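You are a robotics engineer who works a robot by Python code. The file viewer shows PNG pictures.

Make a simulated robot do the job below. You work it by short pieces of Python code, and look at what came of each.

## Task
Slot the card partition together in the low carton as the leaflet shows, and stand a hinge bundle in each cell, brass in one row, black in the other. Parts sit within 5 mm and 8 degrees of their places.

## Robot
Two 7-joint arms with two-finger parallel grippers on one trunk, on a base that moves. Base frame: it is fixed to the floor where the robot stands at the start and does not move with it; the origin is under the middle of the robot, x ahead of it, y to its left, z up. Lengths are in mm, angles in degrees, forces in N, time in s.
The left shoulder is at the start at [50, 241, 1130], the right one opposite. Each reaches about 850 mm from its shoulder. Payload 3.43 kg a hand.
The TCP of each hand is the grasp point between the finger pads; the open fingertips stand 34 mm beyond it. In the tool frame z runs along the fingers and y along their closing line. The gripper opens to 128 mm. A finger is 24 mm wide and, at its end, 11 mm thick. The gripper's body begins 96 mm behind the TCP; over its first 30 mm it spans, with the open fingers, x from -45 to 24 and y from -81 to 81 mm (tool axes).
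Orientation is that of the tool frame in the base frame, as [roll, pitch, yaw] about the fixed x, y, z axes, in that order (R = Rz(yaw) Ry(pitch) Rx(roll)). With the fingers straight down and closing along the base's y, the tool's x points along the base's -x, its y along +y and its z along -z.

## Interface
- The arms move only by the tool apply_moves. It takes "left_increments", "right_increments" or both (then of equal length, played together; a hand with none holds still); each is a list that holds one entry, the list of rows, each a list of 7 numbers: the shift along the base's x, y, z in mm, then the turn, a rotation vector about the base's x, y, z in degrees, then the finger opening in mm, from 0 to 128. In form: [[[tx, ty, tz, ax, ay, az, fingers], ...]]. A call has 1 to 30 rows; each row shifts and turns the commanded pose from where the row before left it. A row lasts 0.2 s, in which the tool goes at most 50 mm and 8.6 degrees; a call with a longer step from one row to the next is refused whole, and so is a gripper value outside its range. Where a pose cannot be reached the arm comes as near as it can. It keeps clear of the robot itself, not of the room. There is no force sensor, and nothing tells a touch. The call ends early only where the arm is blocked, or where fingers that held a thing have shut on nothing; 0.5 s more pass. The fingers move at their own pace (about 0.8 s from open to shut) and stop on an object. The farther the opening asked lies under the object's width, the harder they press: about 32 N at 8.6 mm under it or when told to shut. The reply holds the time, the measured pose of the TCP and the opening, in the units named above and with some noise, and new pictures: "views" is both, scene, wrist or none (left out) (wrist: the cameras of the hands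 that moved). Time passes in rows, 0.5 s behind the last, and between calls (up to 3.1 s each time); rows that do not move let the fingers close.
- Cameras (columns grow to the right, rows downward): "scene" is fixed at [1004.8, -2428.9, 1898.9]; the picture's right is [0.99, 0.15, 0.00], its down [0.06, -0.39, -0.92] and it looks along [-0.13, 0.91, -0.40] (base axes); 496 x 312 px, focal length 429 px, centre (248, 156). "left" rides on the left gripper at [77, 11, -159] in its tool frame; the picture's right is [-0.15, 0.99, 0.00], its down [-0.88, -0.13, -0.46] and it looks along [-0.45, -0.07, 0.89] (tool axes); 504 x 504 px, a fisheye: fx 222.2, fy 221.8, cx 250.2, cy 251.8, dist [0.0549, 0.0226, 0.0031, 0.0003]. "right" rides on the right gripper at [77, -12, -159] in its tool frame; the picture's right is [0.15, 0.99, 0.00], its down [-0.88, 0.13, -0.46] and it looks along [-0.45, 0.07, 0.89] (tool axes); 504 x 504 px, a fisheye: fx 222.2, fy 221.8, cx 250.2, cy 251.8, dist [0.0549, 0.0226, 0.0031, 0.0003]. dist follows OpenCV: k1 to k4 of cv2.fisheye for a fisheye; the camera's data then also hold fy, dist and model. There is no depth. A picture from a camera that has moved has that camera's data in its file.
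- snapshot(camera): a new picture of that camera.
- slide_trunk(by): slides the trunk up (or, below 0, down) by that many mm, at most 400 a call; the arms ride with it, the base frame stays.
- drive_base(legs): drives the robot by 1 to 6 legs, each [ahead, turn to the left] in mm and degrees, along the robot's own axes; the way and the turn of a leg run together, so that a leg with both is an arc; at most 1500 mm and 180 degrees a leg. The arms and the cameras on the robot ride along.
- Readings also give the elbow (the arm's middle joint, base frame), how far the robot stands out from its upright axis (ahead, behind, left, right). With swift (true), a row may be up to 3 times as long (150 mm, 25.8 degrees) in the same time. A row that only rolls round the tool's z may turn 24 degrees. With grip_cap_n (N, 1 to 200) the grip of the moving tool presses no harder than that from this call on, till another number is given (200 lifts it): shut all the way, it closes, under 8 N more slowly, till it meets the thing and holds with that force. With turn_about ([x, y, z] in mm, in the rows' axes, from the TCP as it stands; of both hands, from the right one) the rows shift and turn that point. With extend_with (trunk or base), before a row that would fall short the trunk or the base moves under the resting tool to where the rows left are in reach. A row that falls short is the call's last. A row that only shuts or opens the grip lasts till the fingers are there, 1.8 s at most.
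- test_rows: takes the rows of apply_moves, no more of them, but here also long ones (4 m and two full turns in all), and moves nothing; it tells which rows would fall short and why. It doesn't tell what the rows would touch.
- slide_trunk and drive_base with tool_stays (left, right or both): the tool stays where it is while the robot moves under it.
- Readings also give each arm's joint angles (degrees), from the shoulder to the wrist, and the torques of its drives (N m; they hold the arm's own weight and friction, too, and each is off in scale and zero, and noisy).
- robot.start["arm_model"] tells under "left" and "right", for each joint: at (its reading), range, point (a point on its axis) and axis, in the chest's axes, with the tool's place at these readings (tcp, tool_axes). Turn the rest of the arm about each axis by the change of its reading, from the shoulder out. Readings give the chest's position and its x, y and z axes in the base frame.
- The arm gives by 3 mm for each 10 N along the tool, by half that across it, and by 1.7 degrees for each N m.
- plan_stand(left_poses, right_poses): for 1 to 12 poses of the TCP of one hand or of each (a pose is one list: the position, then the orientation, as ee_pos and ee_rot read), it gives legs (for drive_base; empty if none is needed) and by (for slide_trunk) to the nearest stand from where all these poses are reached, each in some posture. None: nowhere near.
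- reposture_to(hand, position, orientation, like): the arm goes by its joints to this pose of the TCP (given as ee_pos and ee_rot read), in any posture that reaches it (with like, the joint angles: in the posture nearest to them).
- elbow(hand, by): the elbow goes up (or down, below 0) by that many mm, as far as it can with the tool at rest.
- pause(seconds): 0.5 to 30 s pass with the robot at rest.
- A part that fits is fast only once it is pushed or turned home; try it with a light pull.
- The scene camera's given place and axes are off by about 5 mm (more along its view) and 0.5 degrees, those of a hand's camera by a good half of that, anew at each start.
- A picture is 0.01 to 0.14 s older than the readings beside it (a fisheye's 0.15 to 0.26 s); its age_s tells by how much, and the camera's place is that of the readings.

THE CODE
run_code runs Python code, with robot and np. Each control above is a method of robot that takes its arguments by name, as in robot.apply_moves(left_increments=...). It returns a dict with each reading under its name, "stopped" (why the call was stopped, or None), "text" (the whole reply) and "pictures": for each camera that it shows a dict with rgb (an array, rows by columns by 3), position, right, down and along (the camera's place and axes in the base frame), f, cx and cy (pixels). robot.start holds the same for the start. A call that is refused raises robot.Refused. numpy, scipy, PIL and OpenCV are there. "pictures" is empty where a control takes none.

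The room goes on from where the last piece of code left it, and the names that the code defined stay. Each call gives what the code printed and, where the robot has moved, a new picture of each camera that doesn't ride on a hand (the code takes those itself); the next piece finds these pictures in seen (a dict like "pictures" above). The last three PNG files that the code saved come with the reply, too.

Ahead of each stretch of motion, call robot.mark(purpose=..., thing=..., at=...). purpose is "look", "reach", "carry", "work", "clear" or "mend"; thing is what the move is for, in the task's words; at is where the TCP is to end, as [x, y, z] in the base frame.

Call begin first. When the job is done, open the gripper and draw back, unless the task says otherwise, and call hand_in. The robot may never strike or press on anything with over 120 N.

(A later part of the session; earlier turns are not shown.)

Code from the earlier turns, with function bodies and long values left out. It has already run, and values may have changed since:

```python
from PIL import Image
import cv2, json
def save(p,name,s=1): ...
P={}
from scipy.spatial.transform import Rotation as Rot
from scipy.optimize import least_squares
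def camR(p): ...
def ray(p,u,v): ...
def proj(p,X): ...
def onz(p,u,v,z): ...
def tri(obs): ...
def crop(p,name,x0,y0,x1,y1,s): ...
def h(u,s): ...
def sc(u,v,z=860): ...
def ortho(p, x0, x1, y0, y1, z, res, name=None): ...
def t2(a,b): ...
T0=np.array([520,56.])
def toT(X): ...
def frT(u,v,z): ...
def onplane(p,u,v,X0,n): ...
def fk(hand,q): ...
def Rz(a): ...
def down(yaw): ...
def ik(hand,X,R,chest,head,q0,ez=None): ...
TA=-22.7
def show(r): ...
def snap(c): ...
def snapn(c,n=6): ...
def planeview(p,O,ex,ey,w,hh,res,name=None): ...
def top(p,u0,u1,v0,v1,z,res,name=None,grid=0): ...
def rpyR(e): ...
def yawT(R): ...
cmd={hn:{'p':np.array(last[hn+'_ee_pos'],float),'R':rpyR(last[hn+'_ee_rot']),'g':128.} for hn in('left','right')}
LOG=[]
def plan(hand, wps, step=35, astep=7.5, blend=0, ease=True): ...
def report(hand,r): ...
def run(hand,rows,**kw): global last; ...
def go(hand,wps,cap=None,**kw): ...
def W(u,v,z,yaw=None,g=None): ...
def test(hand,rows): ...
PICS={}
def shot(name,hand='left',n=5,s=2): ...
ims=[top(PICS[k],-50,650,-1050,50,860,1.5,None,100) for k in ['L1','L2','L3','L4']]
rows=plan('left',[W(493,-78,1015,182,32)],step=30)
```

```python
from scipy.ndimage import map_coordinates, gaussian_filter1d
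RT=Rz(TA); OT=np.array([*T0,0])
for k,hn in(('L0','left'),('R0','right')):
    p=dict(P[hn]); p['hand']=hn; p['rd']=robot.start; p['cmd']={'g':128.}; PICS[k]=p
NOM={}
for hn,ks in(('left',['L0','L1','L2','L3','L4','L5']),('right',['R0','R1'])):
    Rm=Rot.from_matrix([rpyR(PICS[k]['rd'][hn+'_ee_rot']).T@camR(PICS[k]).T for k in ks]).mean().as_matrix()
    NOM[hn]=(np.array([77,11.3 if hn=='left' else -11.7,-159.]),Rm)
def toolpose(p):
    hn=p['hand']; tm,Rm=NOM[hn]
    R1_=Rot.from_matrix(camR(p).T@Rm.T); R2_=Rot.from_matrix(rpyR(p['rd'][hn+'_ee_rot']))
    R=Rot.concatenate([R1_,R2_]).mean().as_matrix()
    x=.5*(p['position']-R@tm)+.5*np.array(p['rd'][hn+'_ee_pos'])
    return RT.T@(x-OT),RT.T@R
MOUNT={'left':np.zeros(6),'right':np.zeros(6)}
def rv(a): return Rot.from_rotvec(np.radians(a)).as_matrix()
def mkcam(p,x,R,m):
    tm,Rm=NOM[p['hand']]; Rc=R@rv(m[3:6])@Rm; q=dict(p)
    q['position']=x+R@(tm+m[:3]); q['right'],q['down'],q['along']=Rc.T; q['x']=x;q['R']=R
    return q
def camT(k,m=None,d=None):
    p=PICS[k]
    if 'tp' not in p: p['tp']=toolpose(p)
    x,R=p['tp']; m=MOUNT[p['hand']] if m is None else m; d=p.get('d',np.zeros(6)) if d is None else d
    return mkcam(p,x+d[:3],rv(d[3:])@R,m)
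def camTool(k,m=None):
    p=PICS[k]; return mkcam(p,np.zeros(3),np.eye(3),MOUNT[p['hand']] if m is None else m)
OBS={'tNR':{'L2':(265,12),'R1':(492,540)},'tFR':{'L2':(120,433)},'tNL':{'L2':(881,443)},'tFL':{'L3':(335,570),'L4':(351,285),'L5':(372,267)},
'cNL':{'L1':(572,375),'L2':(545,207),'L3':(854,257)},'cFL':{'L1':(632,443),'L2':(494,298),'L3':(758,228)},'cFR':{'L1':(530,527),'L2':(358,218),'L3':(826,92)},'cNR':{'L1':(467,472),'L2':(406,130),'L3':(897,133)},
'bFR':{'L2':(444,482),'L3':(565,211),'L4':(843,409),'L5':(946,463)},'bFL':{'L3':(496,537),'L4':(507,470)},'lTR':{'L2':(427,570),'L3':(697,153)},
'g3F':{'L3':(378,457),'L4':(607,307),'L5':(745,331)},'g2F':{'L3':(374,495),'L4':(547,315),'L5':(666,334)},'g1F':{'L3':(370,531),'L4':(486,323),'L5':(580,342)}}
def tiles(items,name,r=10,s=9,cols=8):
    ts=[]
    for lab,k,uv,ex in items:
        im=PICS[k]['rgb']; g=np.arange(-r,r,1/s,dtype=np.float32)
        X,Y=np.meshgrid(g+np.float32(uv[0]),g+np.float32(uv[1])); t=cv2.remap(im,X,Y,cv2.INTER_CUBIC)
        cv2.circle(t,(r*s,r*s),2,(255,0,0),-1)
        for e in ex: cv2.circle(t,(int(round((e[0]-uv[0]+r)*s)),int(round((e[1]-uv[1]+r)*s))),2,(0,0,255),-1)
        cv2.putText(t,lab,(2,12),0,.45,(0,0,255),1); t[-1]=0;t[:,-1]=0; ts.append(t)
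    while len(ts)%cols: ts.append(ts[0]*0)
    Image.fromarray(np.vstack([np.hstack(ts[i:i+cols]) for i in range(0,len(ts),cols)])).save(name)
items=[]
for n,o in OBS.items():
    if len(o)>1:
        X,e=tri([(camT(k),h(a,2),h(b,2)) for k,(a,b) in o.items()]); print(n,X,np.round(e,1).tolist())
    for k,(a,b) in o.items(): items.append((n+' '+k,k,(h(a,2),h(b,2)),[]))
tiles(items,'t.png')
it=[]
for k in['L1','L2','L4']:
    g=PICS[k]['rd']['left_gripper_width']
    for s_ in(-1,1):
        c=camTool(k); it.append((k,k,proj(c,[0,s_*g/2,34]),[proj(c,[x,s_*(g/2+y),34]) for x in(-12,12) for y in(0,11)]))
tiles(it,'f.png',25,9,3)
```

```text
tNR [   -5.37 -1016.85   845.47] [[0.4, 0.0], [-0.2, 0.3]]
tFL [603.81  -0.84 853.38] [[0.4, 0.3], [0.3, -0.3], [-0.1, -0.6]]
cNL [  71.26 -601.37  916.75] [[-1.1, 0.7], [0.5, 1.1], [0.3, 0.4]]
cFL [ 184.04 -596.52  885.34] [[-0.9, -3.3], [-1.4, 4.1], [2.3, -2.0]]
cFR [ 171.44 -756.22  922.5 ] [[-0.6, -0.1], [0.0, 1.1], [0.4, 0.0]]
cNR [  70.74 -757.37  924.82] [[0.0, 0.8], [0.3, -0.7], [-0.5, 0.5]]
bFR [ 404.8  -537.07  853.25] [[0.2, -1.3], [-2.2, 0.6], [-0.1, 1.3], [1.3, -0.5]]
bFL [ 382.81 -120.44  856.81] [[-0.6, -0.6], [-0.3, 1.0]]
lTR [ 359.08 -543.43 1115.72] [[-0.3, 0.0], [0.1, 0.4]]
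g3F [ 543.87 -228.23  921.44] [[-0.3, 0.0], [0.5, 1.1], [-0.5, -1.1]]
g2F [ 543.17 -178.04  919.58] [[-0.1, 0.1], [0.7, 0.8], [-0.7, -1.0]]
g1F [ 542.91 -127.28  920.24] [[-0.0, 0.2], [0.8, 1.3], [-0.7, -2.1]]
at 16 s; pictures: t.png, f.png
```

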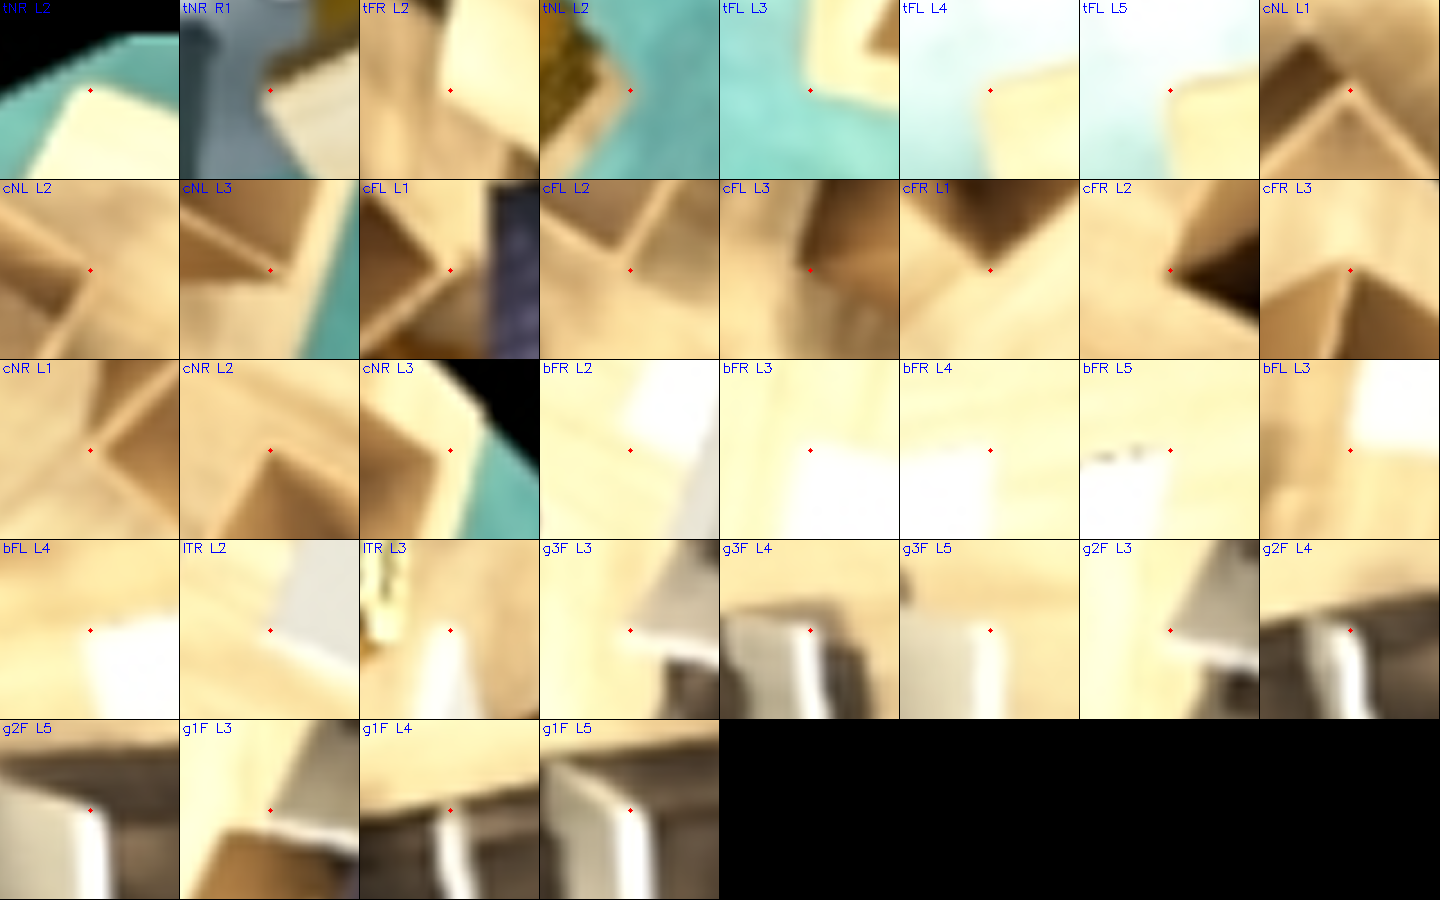

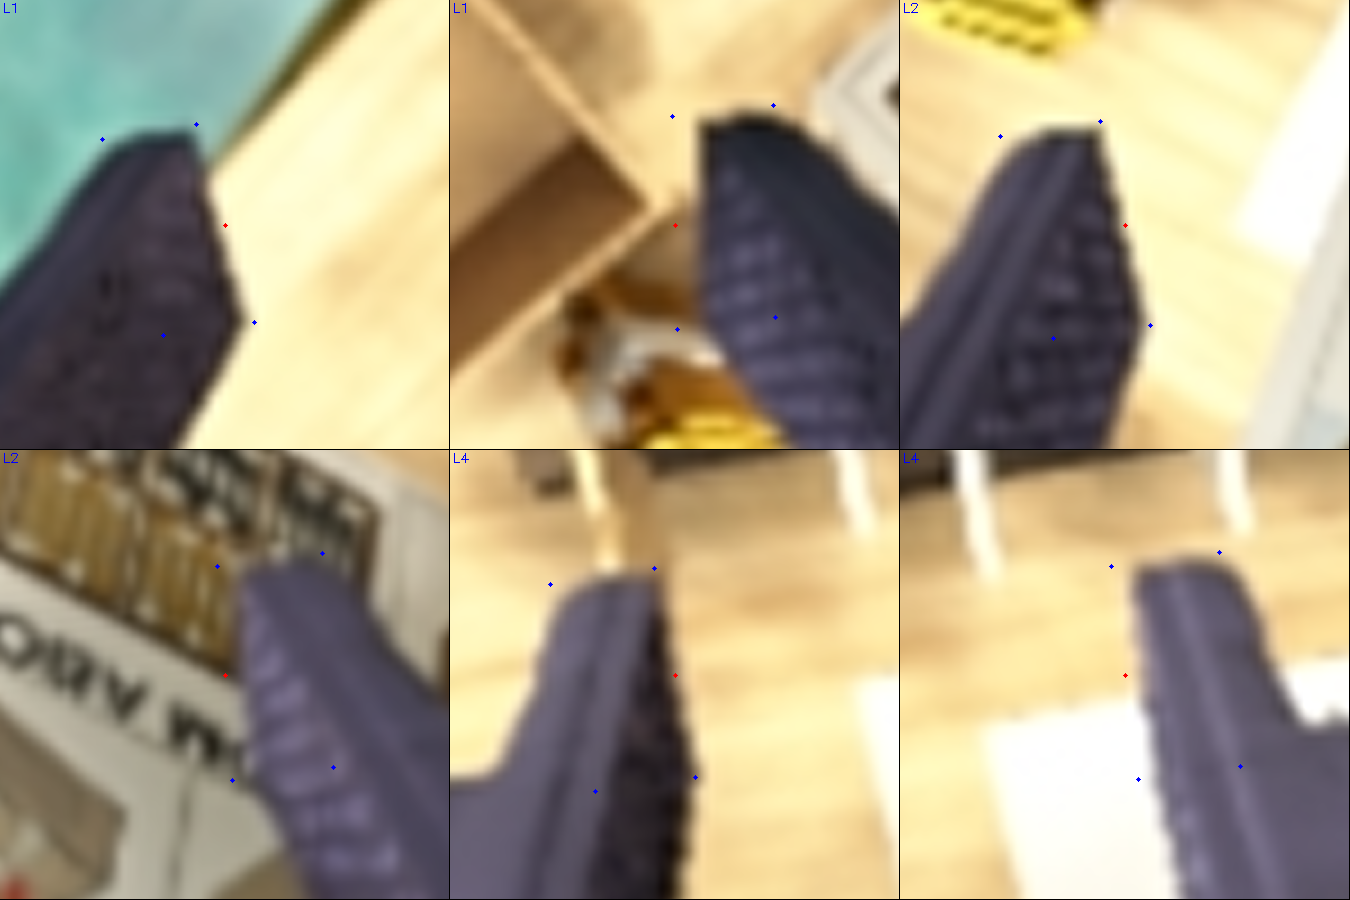

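```python
def gmask(k):
    p=PICS[k]
    if 'mask' in p: return p['mask']
    m=np.zeros((504,504),np.uint8); cv2.circle(m,(250,252),258,1,-1); m[:4]=0;m[:,:4]=0;m[:,-4:]=0
    c=camTool(k); g=p['rd'][p['hand']+'_gripper_width']
    for s_ in(-1,1):
        for z0,z1,t in((0,35,14),(-100,4,24)):
            q=proj(c,np.array([[x,s_*(g/2+y),z] for x in(-15,15) for y in(-2,t) for z in np.linspace(z0,z1,4)]))
            cv2.fillConvexPoly(m,cv2.convexHull(q.astype(np.int32)),0)
    poly=np.array([[40,410],[75,345],[90,312],[250,305],[410,280],[435,278],[448,320],[490,385],[470,504],[40,504]])
    if p['hand']=='right': poly[:,0]=506-poly[:,0]
    cv2.fillPoly(m,[poly],0); p['mask']=cv2.erode(m,np.ones((5,5),np.uint8)); return p['mask']
def edgepts(k,c,A,B,R=3,thr=6,ch=None,sign=0,sp=2.5,mask=True,ridge=False):
    im=PICS[k]['rgb'].astype(float); A=np.array(A,float);B=np.array(B,float)
    ts=np.linspace(0,1,400); q=proj(c,A+ts[:,None]*(B-A)); s=np.r_[0,np.cumsum(np.linalg.norm(np.diff(q,axis=0),axis=1))]
    out=[]; M=gmask(k)
    for si in np.linspace(0,s[-1],max(2,int(s[-1]/sp))):
        t=np.interp(si,s,ts); a=proj(c,A+t*(B-A)); b=proj(c,A+(t+.002)*(B-A)); d=(b-a)/np.linalg.norm(b-a); n=np.array([-d[1],d[0]])
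        if not(4<a[0]<499 and 4<a[1]<499) or (mask and not M[int(a[1]),int(a[0])]): continue
        o=np.arange(-R-2,R+2.01,.125); pr=0
        for e in(-.8,0,.8):
            xy=a+o[:,None]*n+e*d; pr=pr+np.stack([map_coordinates(im[...,j],[xy[:,1],xy[:,0]],order=1) for j in range(3)],1)/3
        gr=gaussian_filter1d(pr,6 if ridge else 4,axis=0,order=2 if ridge else 1)*(-64 if ridge else 8)
        if ridge: gr=gaussian_filter1d(pr-pr.mean(0),7,axis=0,order=2)*-64; val=gr@(np.ones(3)/3 if ch is None else np.array(ch))
        elif ch is None: val=np.linalg.norm(gr,axis=1)/1.7
        else: val=gr@np.array(ch); val=np.abs(val) if sign==0 else sign*val
        val=np.where(np.abs(o)<=R,val,0); i=np.argmax(val)
        if val[i]>thr and abs(o[i])<R-.1: out.append(a+o[i]*n)
    return np.array(out).reshape(-1,2)
def camrays(p,uv):
    q=dict(p); q['position']=np.zeros(3); q['right'],q['down'],q['along']=np.eye(3)
    return np.array([ray(q,*x)[1] for x in uv]).reshape(-1,3)
def lineres(c,rays,A,B):
    n=np.cross(A-c['position'],B-c['position']); n/=np.linalg.norm(n)
    return 222*(rays@(camR(c)@n))
def rect(u,v,yaw,du,dv,z): return np.array([u,v,z])+np.array([[-du,dv,0],[du,dv,0],[du,-dv,0],[-du,-dv,0]])/2@Rz(yaw).T  # NL,FL,FR,NR
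def sub(A,B,a,b): return A+a*(B-A),A+b*(B-A)
FO=[]
for k,vals in {'L1':[(-3.9,-10.4),(2.4,10.6),(2.6,-11.6),(2.8,10.8)],'L2':[(-2.6,-10.8),(2.3,11.1),(1.3,-11.9),(2.4,11.1)],'L4':[(-1.9,-11.1),(2.4,11.4),(.7,-12.1),(3.3,11.1)]}.items():
    g=PICS[k]['rd']['left_gripper_width']
    for (s_,x),o in zip([(-1,1),(-1,-1),(1,1),(1,-1)],vals): FO.append((k,s_,x,g,proj(camTool(k,np.zeros(6)),[0,s_*g/2,34])+o))
tab=np.array([300,-510,0,610,1018,851.]); car=np.array([121.5,-680,0,98,152,922.]); base=np.array([295,-332,3,195,417,854.])
VK=['L0','L1','L2','L3','L4','L5']
def collect(R):
    E=[]
    for k in VK:
        c=camT(k)
        for nm,par,vis in(('t',tab,{'L0':[0],'L1':[2,3],'L2':[0,2,3],'L3':[0,1,3],'L4':[0,1],'L5':[0,1]}),('c',car,{'L1':[0,1,2,3],'L2':[0,1,2,3],'L3':[0,1,2,3]}),('b',base,{'L3':[0,1,2],'L4':[0,1,2],'L5':[1,2]})):
            Q=rect(*par)
            for i in vis.get(k,[]):
                A,B=sub(Q[i],Q[(i+1)%4],.06,.94)
                if nm=='b' and i==0: A,B=sub(Q[0],Q[1],.75,.97)
                if nm=='b' and i==2: A,B=sub(Q[2],Q[3],.03,.3)
                e=edgepts(k,c,A,B,R if nm!='c' else min(R,1.6),thr=10 if nm=='t' else 6,ch={'t':[1,0,-1],'c':[.4,.4,.2],'b':[-.5,0,1]}[nm],sign=-1 if nm=='c' else 0,sp=5 if nm=='t' else 3)
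                if len(e): E.append((k,nm,i,e,camrays(c,e)))
    return E
def ba(E):
    global tab,car,base
    def f(x):
        m=x[:6]; par={'t':x[6:12],'c':x[12:18],'b':x[18:24]}; Q={n:rect(*v) for n,v in par.items()}; ds=x[26:].reshape(-1,6)
        cs={k:camT(k,m,d) for k,d in zip(VK,ds)}
        r=[lineres(cs[k],ry,Q[n][i],Q[n][(i+1)%4])/.4 for k,n,i,e,ry in E]
        r=np.concatenate(r); r=np.sign(r)*np.sqrt(np.log1p(r*r))*.5
        ct=camTool('L1',m)
        rf=np.concatenate([(proj(ct,[xx*(12+x[24]),s_*(g/2+x[25]),34])-uv)/.6 for k,s_,xx,g,uv in FO])
        w=np.array([[1.8,1.8,.7,.08,.08,.12] if k=='L0' else [.8,.8,.7,.08,.08,.08] for k in VK])
        return np.r_[r,rf,m/[3,3,3,.3,.3,.3],(ds/w).ravel(),(x[23]-x[11]-3)/2]
    x0=np.r_[MOUNT['left'],tab,car,base,0,0,np.concatenate([PICS[k].get('d',np.zeros(6)) for k in VK])]
    s=least_squares(f,x0); x=s.x
    MOUNT['left']=x[:6]; tab,car,base=x[6:12],x[12:18],x[18:24]
    for k,d in zip(VK,x[26:].reshape(-1,6)): PICS[k]['d']=d
    return s
for R in(5,3,2):
    E=collect(R); s=ba(E); print(s.cost,MOUNT['left'],tab,car,base,s.x[24:26])
print(s.x[26:].reshape(-1,6)); print(np.sqrt(np.diag(np.linalg.inv(s.jac.T@s.jac)))[:18])
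for k,n,i,e,ry in E:
    Q=rect(*{'t':tab,'c':car,'b':base}[n]); r_=lineres(camT(k),ry,Q[i],Q[(i+1)%4]); print(k,n,i,len(e),'%.2f %.2f'%(np.median(r_),np.median(abs(r_-np.median(r_)))),end=' | ')
```

```text
38.07473820642964 [-0.69 -2.24  2.91 -0.32 -0.07 -0.03] [ 299.8  -507.71   -0.1   609.39 1023.12  846.86] [ 122.78 -678.39   -0.16   99.04  152.88  924.47] [ 3318.6   -175.88     3.02 -5861.43   422.95   849.37] [-0.61  0.58]
34.62990243255511 [-0.65 -2.24  2.96 -0.32 -0.09 -0.04] [ 299.78 -507.58   -0.1   608.95 1022.66  847.06] [ 122.92 -678.33   -0.15   99.    152.82  924.46] [  6502.98   -102.11      3.01 -12229.01    247.25    849.54] [-0.62  0.57]
27.13180061916335 [-0.66 -2.22  2.95 -0.31 -0.08 -0.06] [ 299.74 -507.69   -0.11  609.02 1023.26  846.73] [ 122.91 -678.42   -0.16   99.04  152.94  924.14] [ 12773.43     50.75      3.06 -24768.46    619.77    848.88] [-0.62  0.58]
[[ 0.    1.04  0.07  0.01 -0.    0.02]
 [ 0.51 -0.28 -0.01  0.   -0.03  0.03]
 [-0.63  0.21 -0.01 -0.03  0.05  0.03]
 [ 0.25 -0.12 -0.27  0.01 -0.01  0.03]
 [-1.   -0.37  0.48 -0.06  0.06 -0.09]
 [ 0.86  0.36 -0.26  0.04 -0.03  0.  ]]
[0.7  0.44 1.24 0.11 0.11 0.12 0.6  1.04 0.12 1.74 3.5  2.18 0.83 0.93 0.31 0.57 0.79 1.85]
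L0 t 0 3 0.55 0.12 | L1 t 2 6 -0.54 0.06 | L1 t 3 40 -0.11 0.26 | L1 c 0 11 -0.11 0.01 | L1 c 1 19 0.02 0.13 | L1 c 2 11 0.04 0.13 | L1 c 3 10 0.09 0.11 | L2 t 0 12 -0.16 0.06 | L2 t 2 30 0.05 0.14 | L2 t 3 67 0.01 0.09 | L2 c 0 13 0.13 0.00 | L2 c 1 22 -0.04 0.11 | L2 c 2 15 0.03 0.11 | L2 c 3 23 0.02 0.11 | L3 t 0 4 0.04 0.06 | L3 t 1 34 -0.21 0.19 | L3 t 3 38 0.01 0.10 | L3 c 0 8 -0.14 0.05 | L3 c 1 6 -0.20 0.05 | L3 c 3 13 -0.19 0.00 | L3 b 1 30 0.10 0.03 | L4 t 0 15 -0.11 0.14 | L4 t 1 10 0.27 0.13 | L4 b 0 4 0.02 0.20 | L4 b 1 27 -0.36 0.12 | L5 t 0 15 0.02 0.12 | L5 t 1 20 -0.05 0.21 | L5 b 1 28 0.05 0.10 |
at 16 s; pictures: none, as the robot has not moved
```

```python
base=np.array([295,-332,3,195,417,851.])
# generic model fit: MOD[name]=params ; SEG[name](params)->list of (A,B)
MOD={'t':tab,'c':car,'b':base,'g':np.array([495,-128,2,94,922,50.])}
def seg_rect(p):
    Q=rect(*p); return [(Q[i],Q[(i+1)%4]) for i in range(4)]
def seg_g(p):
    R=Rz(p[2]); o=np.array([p[0],p[1],p[4]]); out=[]
    for i in range(3): out.append((o+R@[-p[3]/2,-i*p[5],0],o+R@[p[3]/2,-i*p[5],0]))
    return out
SEG={'t':seg_rect,'c':seg_rect,'b':seg_rect,'g':seg_g}
PRI=lambda M:[(M['b'][5]-M['t'][5]-3)/2,(M['b'][3]-195)/1,(M['g'][3]-94),(M['g'][0]-495)]
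def ba(E,extra=None):
    global tab,car,base
    names=list(MOD); ix=np.cumsum([8]+[len(MOD[n]) for n in names])
    def unp(x): return {n:x[ix[i]:ix[i+1]] for i,n in enumerate(names)}
    def f(x):
        m=x[:6]; M=unp(x); Q={n:SEG[n](v) for n,v in M.items()}; ds=x[ix[-1]:].reshape(-1,6)
        cs={k:camT(k,m,d) for k,d in zip(VK,ds)}
        r=np.concatenate([lineres(cs[k],ry,*Q[n][i])/.4 for k,n,i,e,ry in E]); r=np.sign(r)*np.sqrt(np.log1p(r*r))*.5
        ct=camTool('L1',m)
        rf=np.concatenate([(proj(ct,[xx*(12+x[6]),s_*(g/2+x[7]),34])-uv)/.6 for k,s_,xx,g,uv in FO])
        w=np.array([[1.8,1.8,.7,.08,.08,.12] if k=='L0' else [.8,.8,.7,.08,.08,.08] for k in VK])
        return np.r_[r,rf,m/[3,3,3,.3,.3,.3],(ds/w).ravel(),PRI(M),extra(M,cs) if extra else []]
    x0=np.r_[MOUNT['left'],-.6,.6,np.concatenate([MOD[n] for n in names]),np.concatenate([PICS[k].get('d',np.zeros(6)) for k in VK])]
    s=least_squares(f,x0,max_nfev=25); x=s.x
    MOUNT['left']=x[:6]; MOD.update(unp(x)); tab,car,base=MOD['t'],MOD['c'],MOD['b']
    for k,d in zip(VK,x[ix[-1]:].reshape(-1,6)): PICS[k]['d']=d
    sd=np.sqrt(np.diag(np.linalg.pinv(s.jac.T@s.jac))); print('cost',s.cost,'mount',x[:8],sd[:6])
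    for n,v in unp(sd).items(): print(' ',n,MOD[n],v)
    return s
def collect_g(R=2):
    E=[]
    for k in['L3','L4','L5']:
        c=camT(k)
        for i,(A,B) in enumerate(seg_g(MOD['g'])):
            e=edgepts(k,c,*sub(A,B,.06,.94),R,thr=4,ch=[0,0,1],ridge=True)
            if len(e): E.append((k,'g',i,e,camrays(c,e)))
    return E
for R in(3,2): E=collect(R)+collect_g(R); s=ba(E)
def pv(k,O,ex,ey,w,hh,res,name=None,c=None): return planeview(c or camT(k),np.array(O,float),np.array(ex,float),np.array(ey,float),w,hh,res,name)
def topT(k,u0,u1,v0,v1,z,res,name=None,grid=0,c=None):
    im=pv(k,[u1,v1,z],[0,-1,0],[-1,0,0],v1-v0,u1-u0,res,c=c).copy()
    if grid:
        for u in np.arange(np.ceil(u0/grid)*grid,u1,grid):
            y=int(round((u1-u)/res)); cv2.putText(im,'%d'%u,(2,y+4),0,0.4,(255,0,0),1)
            for v in np.arange(np.ceil(v0/grid)*grid,v1,grid):
                x=int(round((v1-v)/res)); cv2.drawMarker(im,(x,y),(0,90,255),cv2.MARKER_CROSS,4,1)
        for v in np.arange(np.ceil(v0/grid)*grid,v1,grid):
            cv2.putText(im,'%d'%v,(int((v1-v)/res)-15,12),0,0.4,(255,0,0),1)
    if name: Image.fromarray(im).save(name)
    return im
zt=MOD['g'][4]
Image.fromarray(np.hstack([topT(k,400,580,-250,-55,zt,.25,None,10) for k in['L4','L5']])).save('t.png')
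print(camT('L5')['x'],yawT(RT@camT('L5')['R']))
```

```text
cost 38.83117603942329 mount [-0.63 -2.29  2.91 -0.34 -0.09 -0.03 -0.61  0.58] [0.69 0.42 1.23 0.1  0.11 0.11]
  t [ 299.81 -507.54   -0.1   609.13 1022.68  847.12] [0.59 1.01 0.12 1.67 3.34 2.09]
  c [ 122.86 -678.31   -0.17   98.97  152.82  924.54] [0.82 0.91 0.31 0.57 0.77 1.8 ]
  b [ 294.6  -335.5     3.02  195.    422.67  849.67] [0.79 0.79 0.17 1.   1.53 1.97]
  g [ 495.   -127.45    1.37   94.    921.89   50.11] [1.   0.62 0.32 1.   1.64 0.25]
cost 33.25306284281011 mount [-0.64 -2.35  2.89 -0.35 -0.09 -0.04 -0.61  0.58] [0.69 0.42 1.23 0.1  0.11 0.11]
  t [ 299.66 -507.44   -0.13  608.76 1022.38  847.33] [0.59 1.01 0.12 1.66 3.33 2.09]
  c [ 122.82 -678.24   -0.17   98.95  152.74  924.7 ] [0.82 0.91 0.31 0.57 0.77 1.8 ]
  b [ 294.58 -335.56    2.99  195.    422.68  849.72] [0.79 0.79 0.17 1.   1.53 1.97]
  g [ 495.   -127.53    1.38   94.    921.74   50.12] [1.   0.62 0.32 1.   1.68 0.26]
[ 496.72  -77.54 1014.81] 181.79703751363647
at 16 s; pictures: t.png
```

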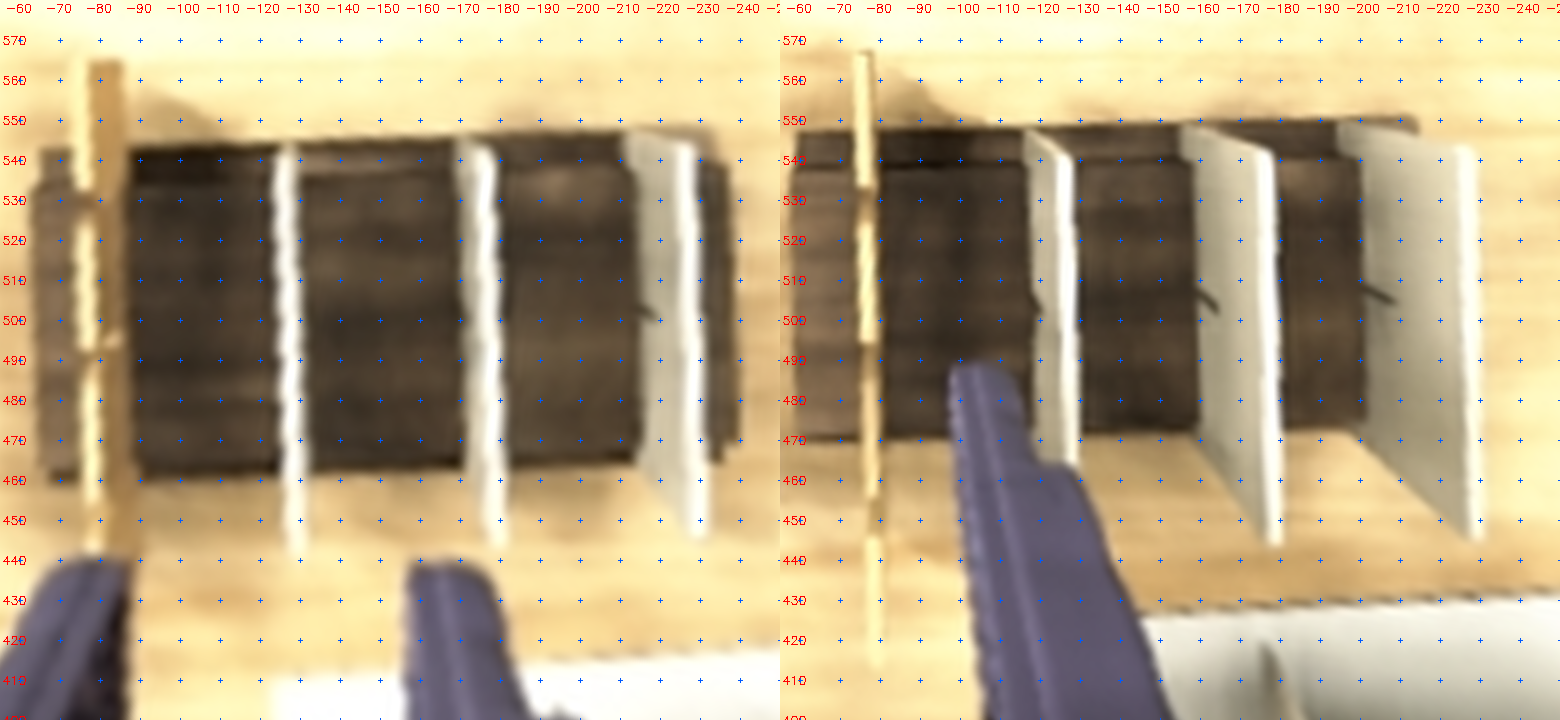

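```python
cmd['left']['p']=cmd['left']['p']+RT@np.array([2.6,.6,.5]); cmd['left']['R']=rv(RT@np.array([-.15,.04,-.18]))@cmd['left']['R']
robot.mark(purpose='reach',thing='long card strip',at=frT(490,-77.4,931).round().tolist())
go('left',[W(489.5,-77.3,931,181.3,24)],step=22); shot('L6')
go('left',[(None,None,0)]); shot('L7');
```

```text
left t 17.1 stop None T [489.89 -80.7  928.9 ] yaw 181.4 err [ 0.39 -3.4  -2.1 ] [0.31, -0.29, 0.1] g 24.2 elbow [ 198.96  -56.61 1234.1 ]
   q [107.4, 84.0, -124.8, 58.0, -79.4, 76.0, 10.1] tq [5.74, -3.84, 6.23, -0.62, -0.2, -0.01, 0.2]
left t 17.8 stop None T [489.72 -80.55 928.8 ] yaw 181.4 err [ 0.22 -3.25 -2.2 ] [0.31, -0.29, 0.1] g 2.3 elbow [ 197.08  -57.82 1232.3 ]
   q [107.4, 84.1, -124.7, 58.1, -79.5, 76.0, 10.1] tq [5.35, -4.69, 6.06, -0.81, -0.12, -0.06, 0.13]
at 18 s; pictures: scene, L6.png, L7.png
```

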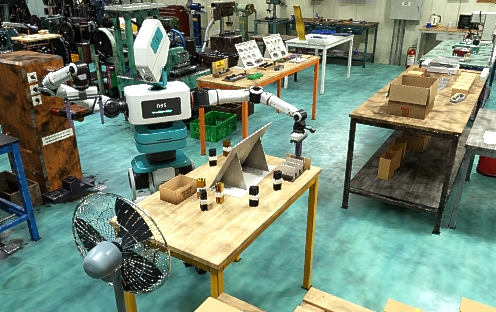

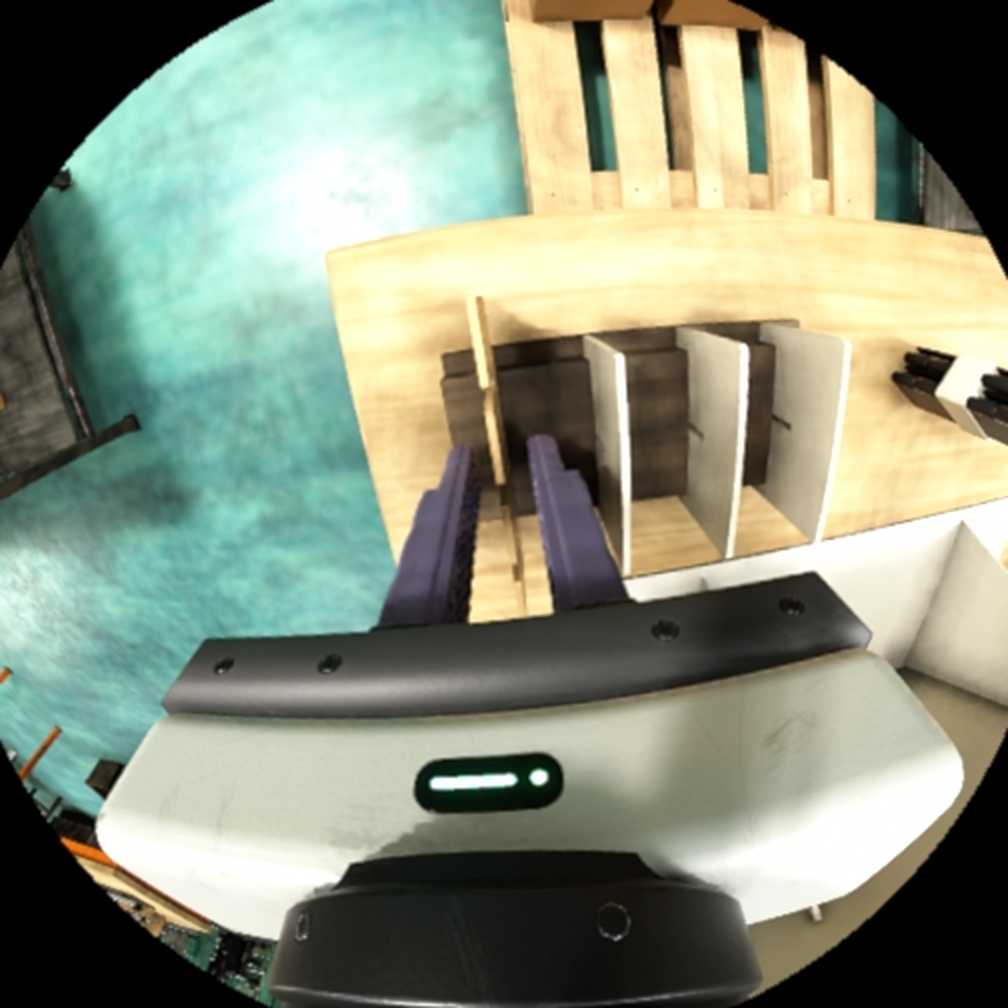

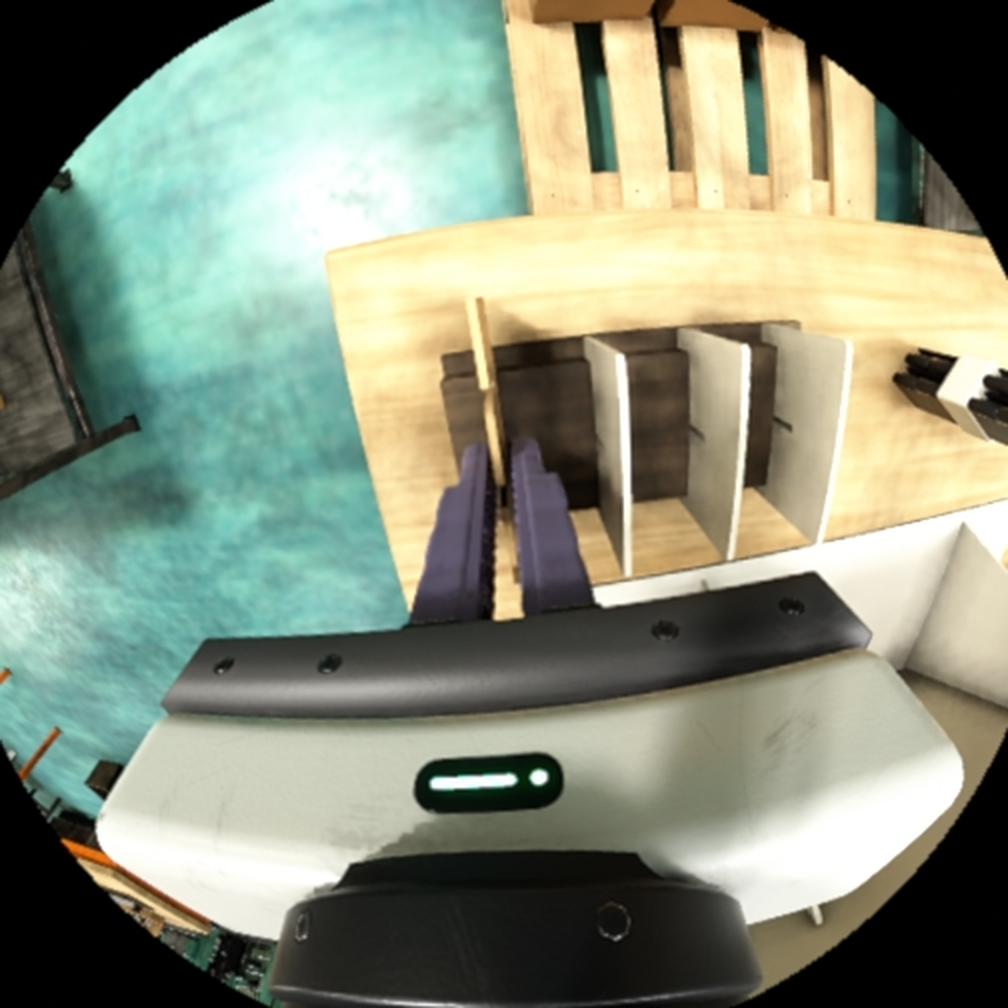

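```python
shot('L7',s=0)
for hn,c,rd in LOG:
    x,R_,_=fk('left',np.array(rd['left_joint angles'])); C=np.array(rd['chest axes']).T
    print(rd['time'],rd['robot x, y, heading'],rd['chest position'],rd['chest axes'][2],toT(C@x+rd['chest position']),toT(rd['left_ee_pos']))
for k in['L5','L6','L7']: print(k,camT(k)['x'],toT(PICS[k]['position']-camR(PICS[k]).T@NOM['left'][1].T@NOM['left'][0]))
Image.fromarray(np.hstack([topT(k,400,580,-250,-55,zt,.25,None,10) for k in['L6','L7']])).save('t.png')
crop(PICS['L7'],'c.png',190,130,330,320,6)
```

```text
9.2 [159.3, -268.6, -59.2] [158.0, -267.8, 1230.0] [-0.0001, -0.0002, 1.0] [ 231.64 -556.7  1225.72] [ 231.18 -555.52 1225.4 ]
11.7 [159.3, -268.6, -59.2] [158.0, -267.7, 1229.5] [-0.0002, -0.0001, 1.0] [ 430.43 -354.6  1224.87] [ 430.87 -354.48 1225.6 ]
14.0 [159.4, -268.6, -59.2] [158.8, -266.5, 1229.0] [0.0001, 0.0, 1.0] [ 492.13 -128.3  1141.02] [ 492.12 -129.3  1140.  ]
15.6 [159.4, -268.6, -59.2] [158.7, -266.4, 1229.1] [0.0, 0.0001, 1.0] [ 495.23  -76.82 1014.81] [ 495.49  -77.49 1015.  ]
17.1 [159.4, -268.6, -59.2] [158.7, -266.5, 1229.1] [0.0, 0.0, 1.0] [490.42 -79.3  929.03] [489.89 -80.7  928.9 ]
17.8 [159.4, -268.6, -59.2] [158.8, -266.5, 1229.0] [0.0, 0.0, 1.0] [490.4  -79.1  929.02] [489.72 -80.55 928.8 ]
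L5 [ 496.72  -77.54 1014.81] [ 496.06  -78.3  1014.46]
L6 [490.55 -80.68 928.77] [491.25 -80.59 928.61]
L7 [490.38 -80.54 928.67] [491.09 -80.46 928.51]
at 18 s; pictures: t.png, c.png
```

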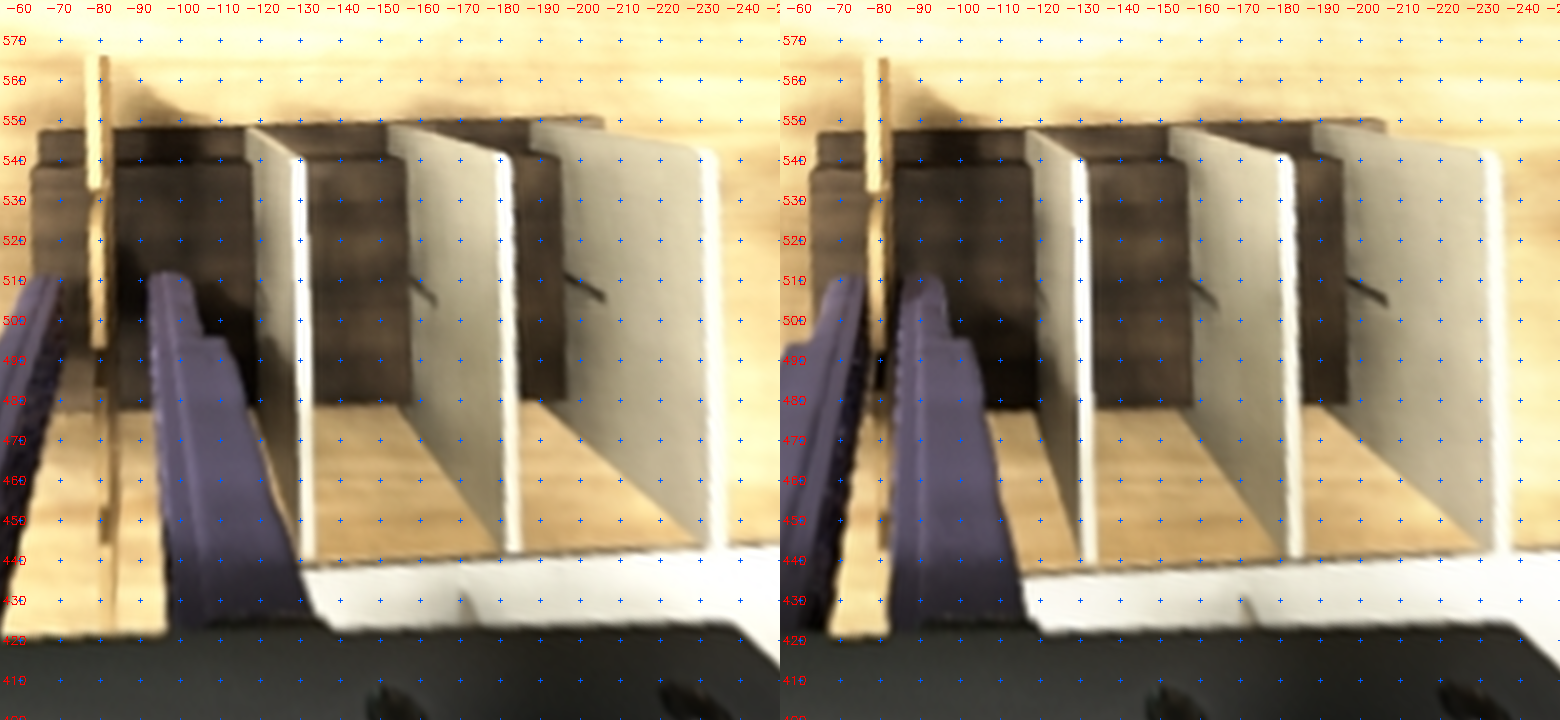

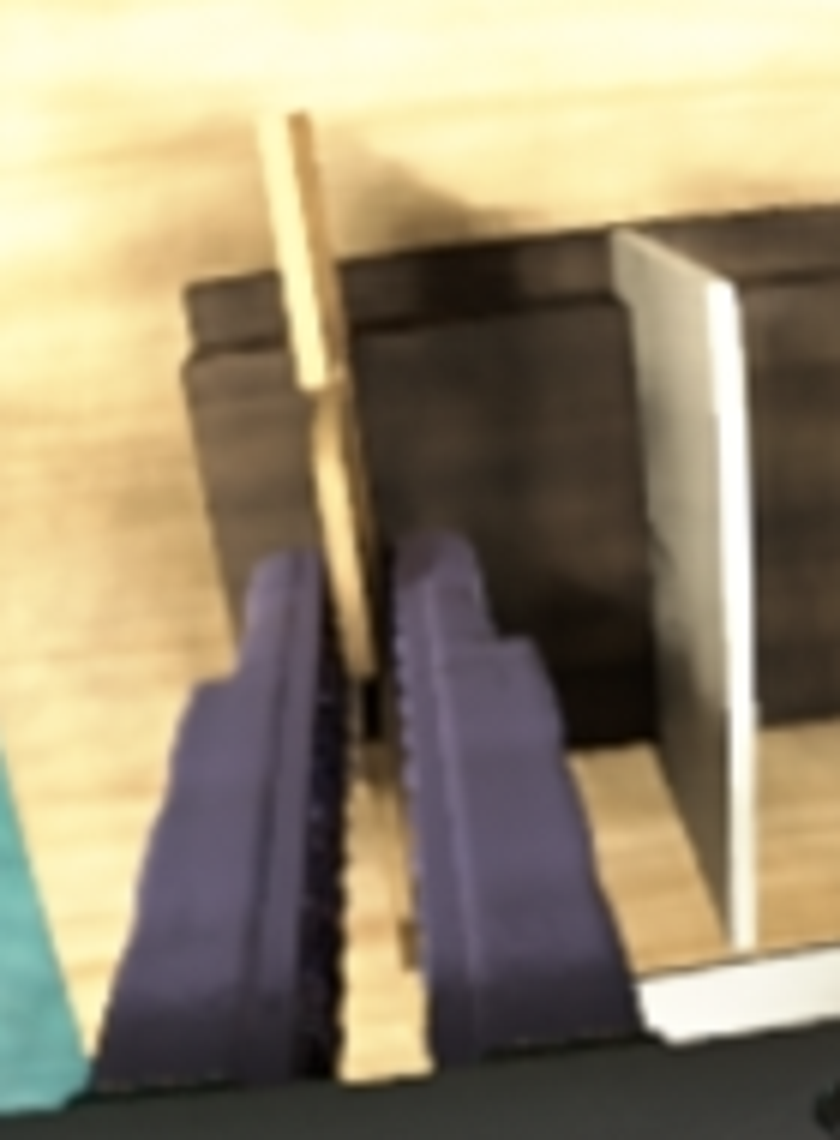

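```python
corrR=PICS['L5']['cmd']['R'].T@rv(RT@np.array([-.15,.04,-.18]))@PICS['L5']['cmd']['R']; corrp=RT@np.array([2.6,.6,.5])
for k in['L1','L2','L3','L4','L5']:
    c=PICS[k]['cmd']; PICS[k]['cmd']={'p':c['p']+corrp,'R':c['R']@corrR,'g':c['g']}
for i in range(4):
    c=LOG[i][1]; c['p']=c['p']+corrp; c['R']=c['R']@corrR
EOFF={'left':np.eye(3),'right':np.eye(3)}
def eoff(hand='left',i0=0):
    L_=[(c,rd) for hn,c,rd in LOG[i0:] if hn==hand]
    a=np.array([np.degrees(Rot.from_matrix(c['R'].T@rpyR(rd[hand+'_ee_rot'])).as_rotvec()) for c,rd in L_])
    d=np.array([RT.T@(rd[hand+'_ee_pos']-c['p']) for c,rd in L_])
    print('rot off',a.mean(0),a.std(0),'pos',d.mean(0),d.std(0)); return a.mean(0)
eoff()
toolpose_rd=toolpose
def toolpose(p):
    if 'p' not in p['cmd']: return toolpose_rd(p)
    return RT.T@(p['cmd']['p']-OT),RT.T@p['cmd']['R']@EOFF[p['hand']]
for p in PICS.values(): p.pop('tp',None); p.pop('d',None)
SIG={'L0':[2,2,1,.12,.12,.15],'L1':[1.5,1.5,.5,.1,.1,.12],'L2':[1,1,.5,.1,.1,.25],'L3':[1,1,.5,.1,.1,.25]}
def ba(E,extra=None):
    global tab,car,base
    names=list(MOD); ix=np.cumsum([8]+[len(MOD[n]) for n in names])
    def unp(x): return {n:x[ix[i]:ix[i+1]] for i,n in enumerate(names)}
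    w=np.array([SIG.get(k,[.5,.5,.5,.08,.08,.1]) for k in VK])
    def f(x):
        m=x[:6]; M=unp(x); Q={n:SEG[n](v) for n,v in M.items()}; ds=x[ix[-1]:].reshape(-1,6)
        cs={k:camT(k,m,d) for k,d in zip(VK,ds)}
        r=np.concatenate([lineres(cs[k],ry,*Q[n][i])/.4 for k,n,i,e,ry in E]); r=np.sign(r)*np.sqrt(np.log1p(r*r))*.5
        ct=camTool('L1',m)
        rf=np.concatenate([(proj(ct,[xx*(12+x[6]),s_*(g/2+x[7]),34])-uv)/.6 for k,s_,xx,g,uv in FO])
        return np.r_[r,rf,m/[3,3,3,.3,.3,.3],(ds/w).ravel(),PRI(M),extra(M,cs) if extra else []]
    x0=np.r_[MOUNT['left'],-.6,.6,np.concatenate([MOD[n] for n in names]),np.concatenate([PICS[k].get('d',np.zeros(6)) for k in VK])]
    s=least_squares(f,x0,max_nfev=25); x=s.x
    MOUNT['left']=x[:6]; MOD.update(unp(x)); tab,car,base=MOD['t'],MOD['c'],MOD['b']
    for k,d in zip(VK,x[ix[-1]:].reshape(-1,6)): PICS[k]['d']=d
    sd=np.sqrt(np.diag(np.linalg.pinv(s.jac.T@s.jac))); print('cost',s.cost,'mount',x[:8],sd[:6])
    for n,v in unp(sd).items(): print(' ',n,MOD[n],v)
    return s
def collect_g(R=2):
    E=[]
    for k in['L3','L4','L5','L7']:
        c=camT(k)
        for i,(A,B) in enumerate(seg_g(MOD['g'])):
            e=edgepts(k,c,*sub(A,B,.06,.94),R,thr=4,ch=[0,0,1],ridge=True,sp=4)
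            if len(e): E.append((k,'g',i,e,camrays(c,e)))
    k='L7'; c=camT(k)
    for n,i in(('t',0),('t',1)):
        e=edgepts(k,c,*sub(*SEG[n](MOD[n])[i],.02,.98),R,thr=10,ch=[1,0,-1],sp=6); E.append((k,n,i,e,camrays(c,e)))
    return [x for x in E if len(x[3])]
VK=['L0','L1','L2','L3','L4','L5','L7']
for R in(3,2): E=collect(R)+collect_g(R); s=ba(E)
for k in VK: print(k,PICS[k]['d'])
zt=MOD['g'][4]
g=MOD['g']; Rg=Rz(g[2]); ims=[]
for k,i,off in(('L7',2,1.5),('L5',2,1.5),('L3',2,-1.5)):
    o=np.array([g[0],g[1],g[4]])+Rg@[60,-i*g[5]+off,10]; im=pv(k,o,Rg@[-1,0,0],[0,0,-1],120,100,.25).copy()
    for a in range(0,480,40):
        for b in range(0,400,40): cv2.drawMarker(im,(a,b),(0,90,255),cv2.MARKER_CROSS,4,1)
    ims.append(im)
Image.fromarray(np.hstack(ims)).save('c.png')
Image.fromarray(np.hstack([topT(k,400,580,-250,-55,zt,.25,None,10) for k in['L5','L7']])).save('t.png')
```

```text
rot off [ 0.12  0.16 -0.03] [0.17 0.16 0.05] pos [-0.15 -0.96 -0.54] [0.54 1.71 1.47]
cost 48.768839259777636 mount [-0.9  -2.25  3.76 -0.32 -0.11 -0.01 -0.66  0.41] [0.69 0.43 1.28 0.11 0.11 0.12]
  t [ 300.46 -505.93   -0.04  604.93 1019.71  848.48] [0.71 1.09 0.13 2.   3.48 2.12]
  c [ 125.14 -678.09   -0.17   98.7   152.35  924.71] [1.05 1.15 0.32 0.62 0.86 1.95]
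  b [ 294.69 -333.38    3.    195.    419.77  852.33] [0.79 0.95 0.19 1.   1.67 1.95]
  g [ 495.   -127.08    1.24   94.    926.74   49.2 ] [1.   0.45 0.32 1.   1.91 0.34]
cost 52.398566826750674 mount [-0.83 -2.06  3.61 -0.26 -0.12 -0.04 -0.65  0.45] [0.68 0.43 1.28 0.1  0.11 0.12]
  t [ 300.61 -506.25   -0.01  605.36 1020.96  847.89] [0.71 1.09 0.13 2.01 3.46 2.09]
  c [ 125.2  -678.43   -0.16   98.85  152.63  924.  ] [1.05 1.15 0.31 0.61 0.85 1.92]
  b [ 294.68 -333.33    3.06  195.    420.21  851.95] [0.79 0.95 0.19 1.   1.67 1.94]
  g [ 495.   -126.38    0.99   94.    930.06   48.98] [1.   0.42 0.29 1.   1.84 0.35]
L0 [ 0.    1.17  0.13  0.03 -0.01  0.02]
L1 [ 0.75 -0.12 -0.08  0.02 -0.02  0.08]
L2 [ 0.06  0.14  0.06 -0.04  0.02  0.2 ]
L3 [ 0.51 -0.31  0.04 -0.08 -0.01  0.14]
L4 [-0.98  0.06  0.17 -0.05  0.14 -0.17]
L5 [ 0.1  -0.43  0.23  0.03 -0.03  0.04]
L7 [ 0.66  0.36 -0.45  0.03 -0.03  0.02]
at 18 s; pictures: c.png, t.png
```

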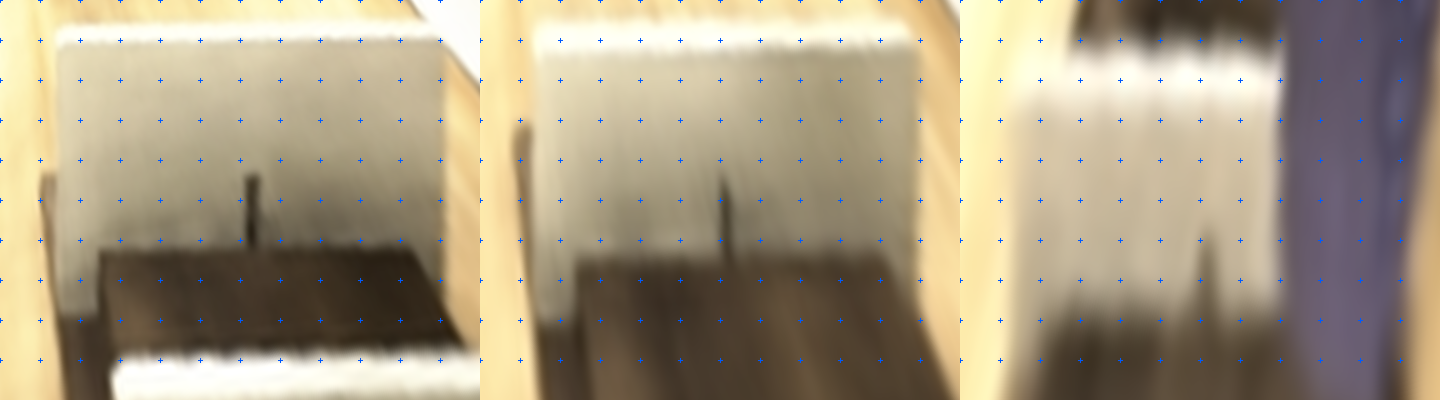

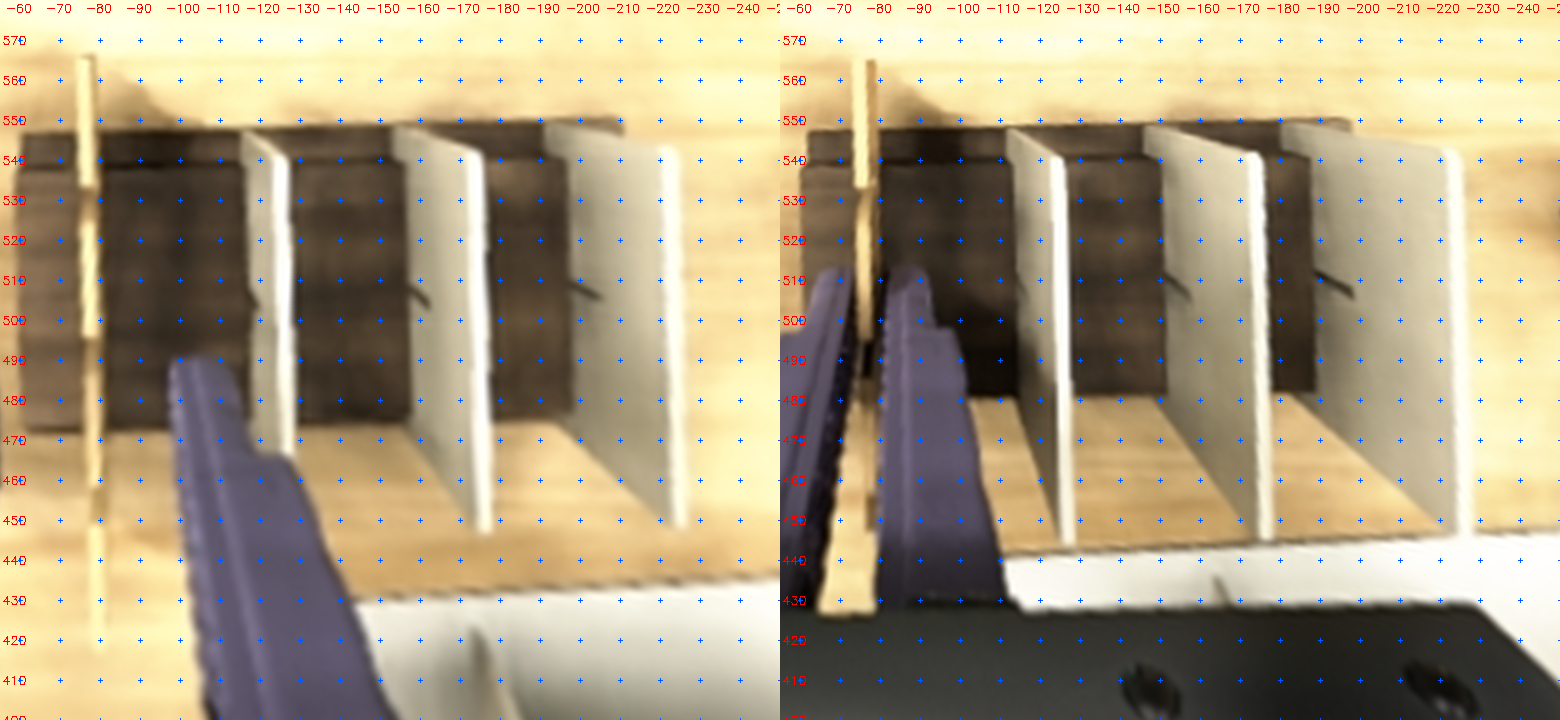

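```python
def go(hand,wps,cap=None,settle=1,**kw):
    rows=plan(hand,wps,**kw); rows+=[[0,0,0,0,0,0,rows[-1][6]]]*settle
    return run(hand,rows,**({'grip_cap_n':cap} if cap else {}))
robot.mark(purpose='carry',thing='long card strip into the carton',at=frT(123,-678,925).round().tolist())
go('left',[W(489.5,-77.3,961),W(489.5,-77.3,1040)],step=[12,28]); shot('L8');
```

```text
left t 19.6 stop None T [ 489.37  -79.18 1039.8 ] yaw 181.4 err [-0.13 -1.88 -0.2 ] [0.31, -0.29, 0.1] g 2.1 elbow [ 190.69  -51.61 1244.7 ]
   q [119.0, 85.5, -112.8, 58.9, -91.7, 96.1, 10.7] tq [5.3, -6.88, 6.31, 1.01, -0.15, -0.01, 0.21]
at 20 s; pictures: scene, L8.png
```

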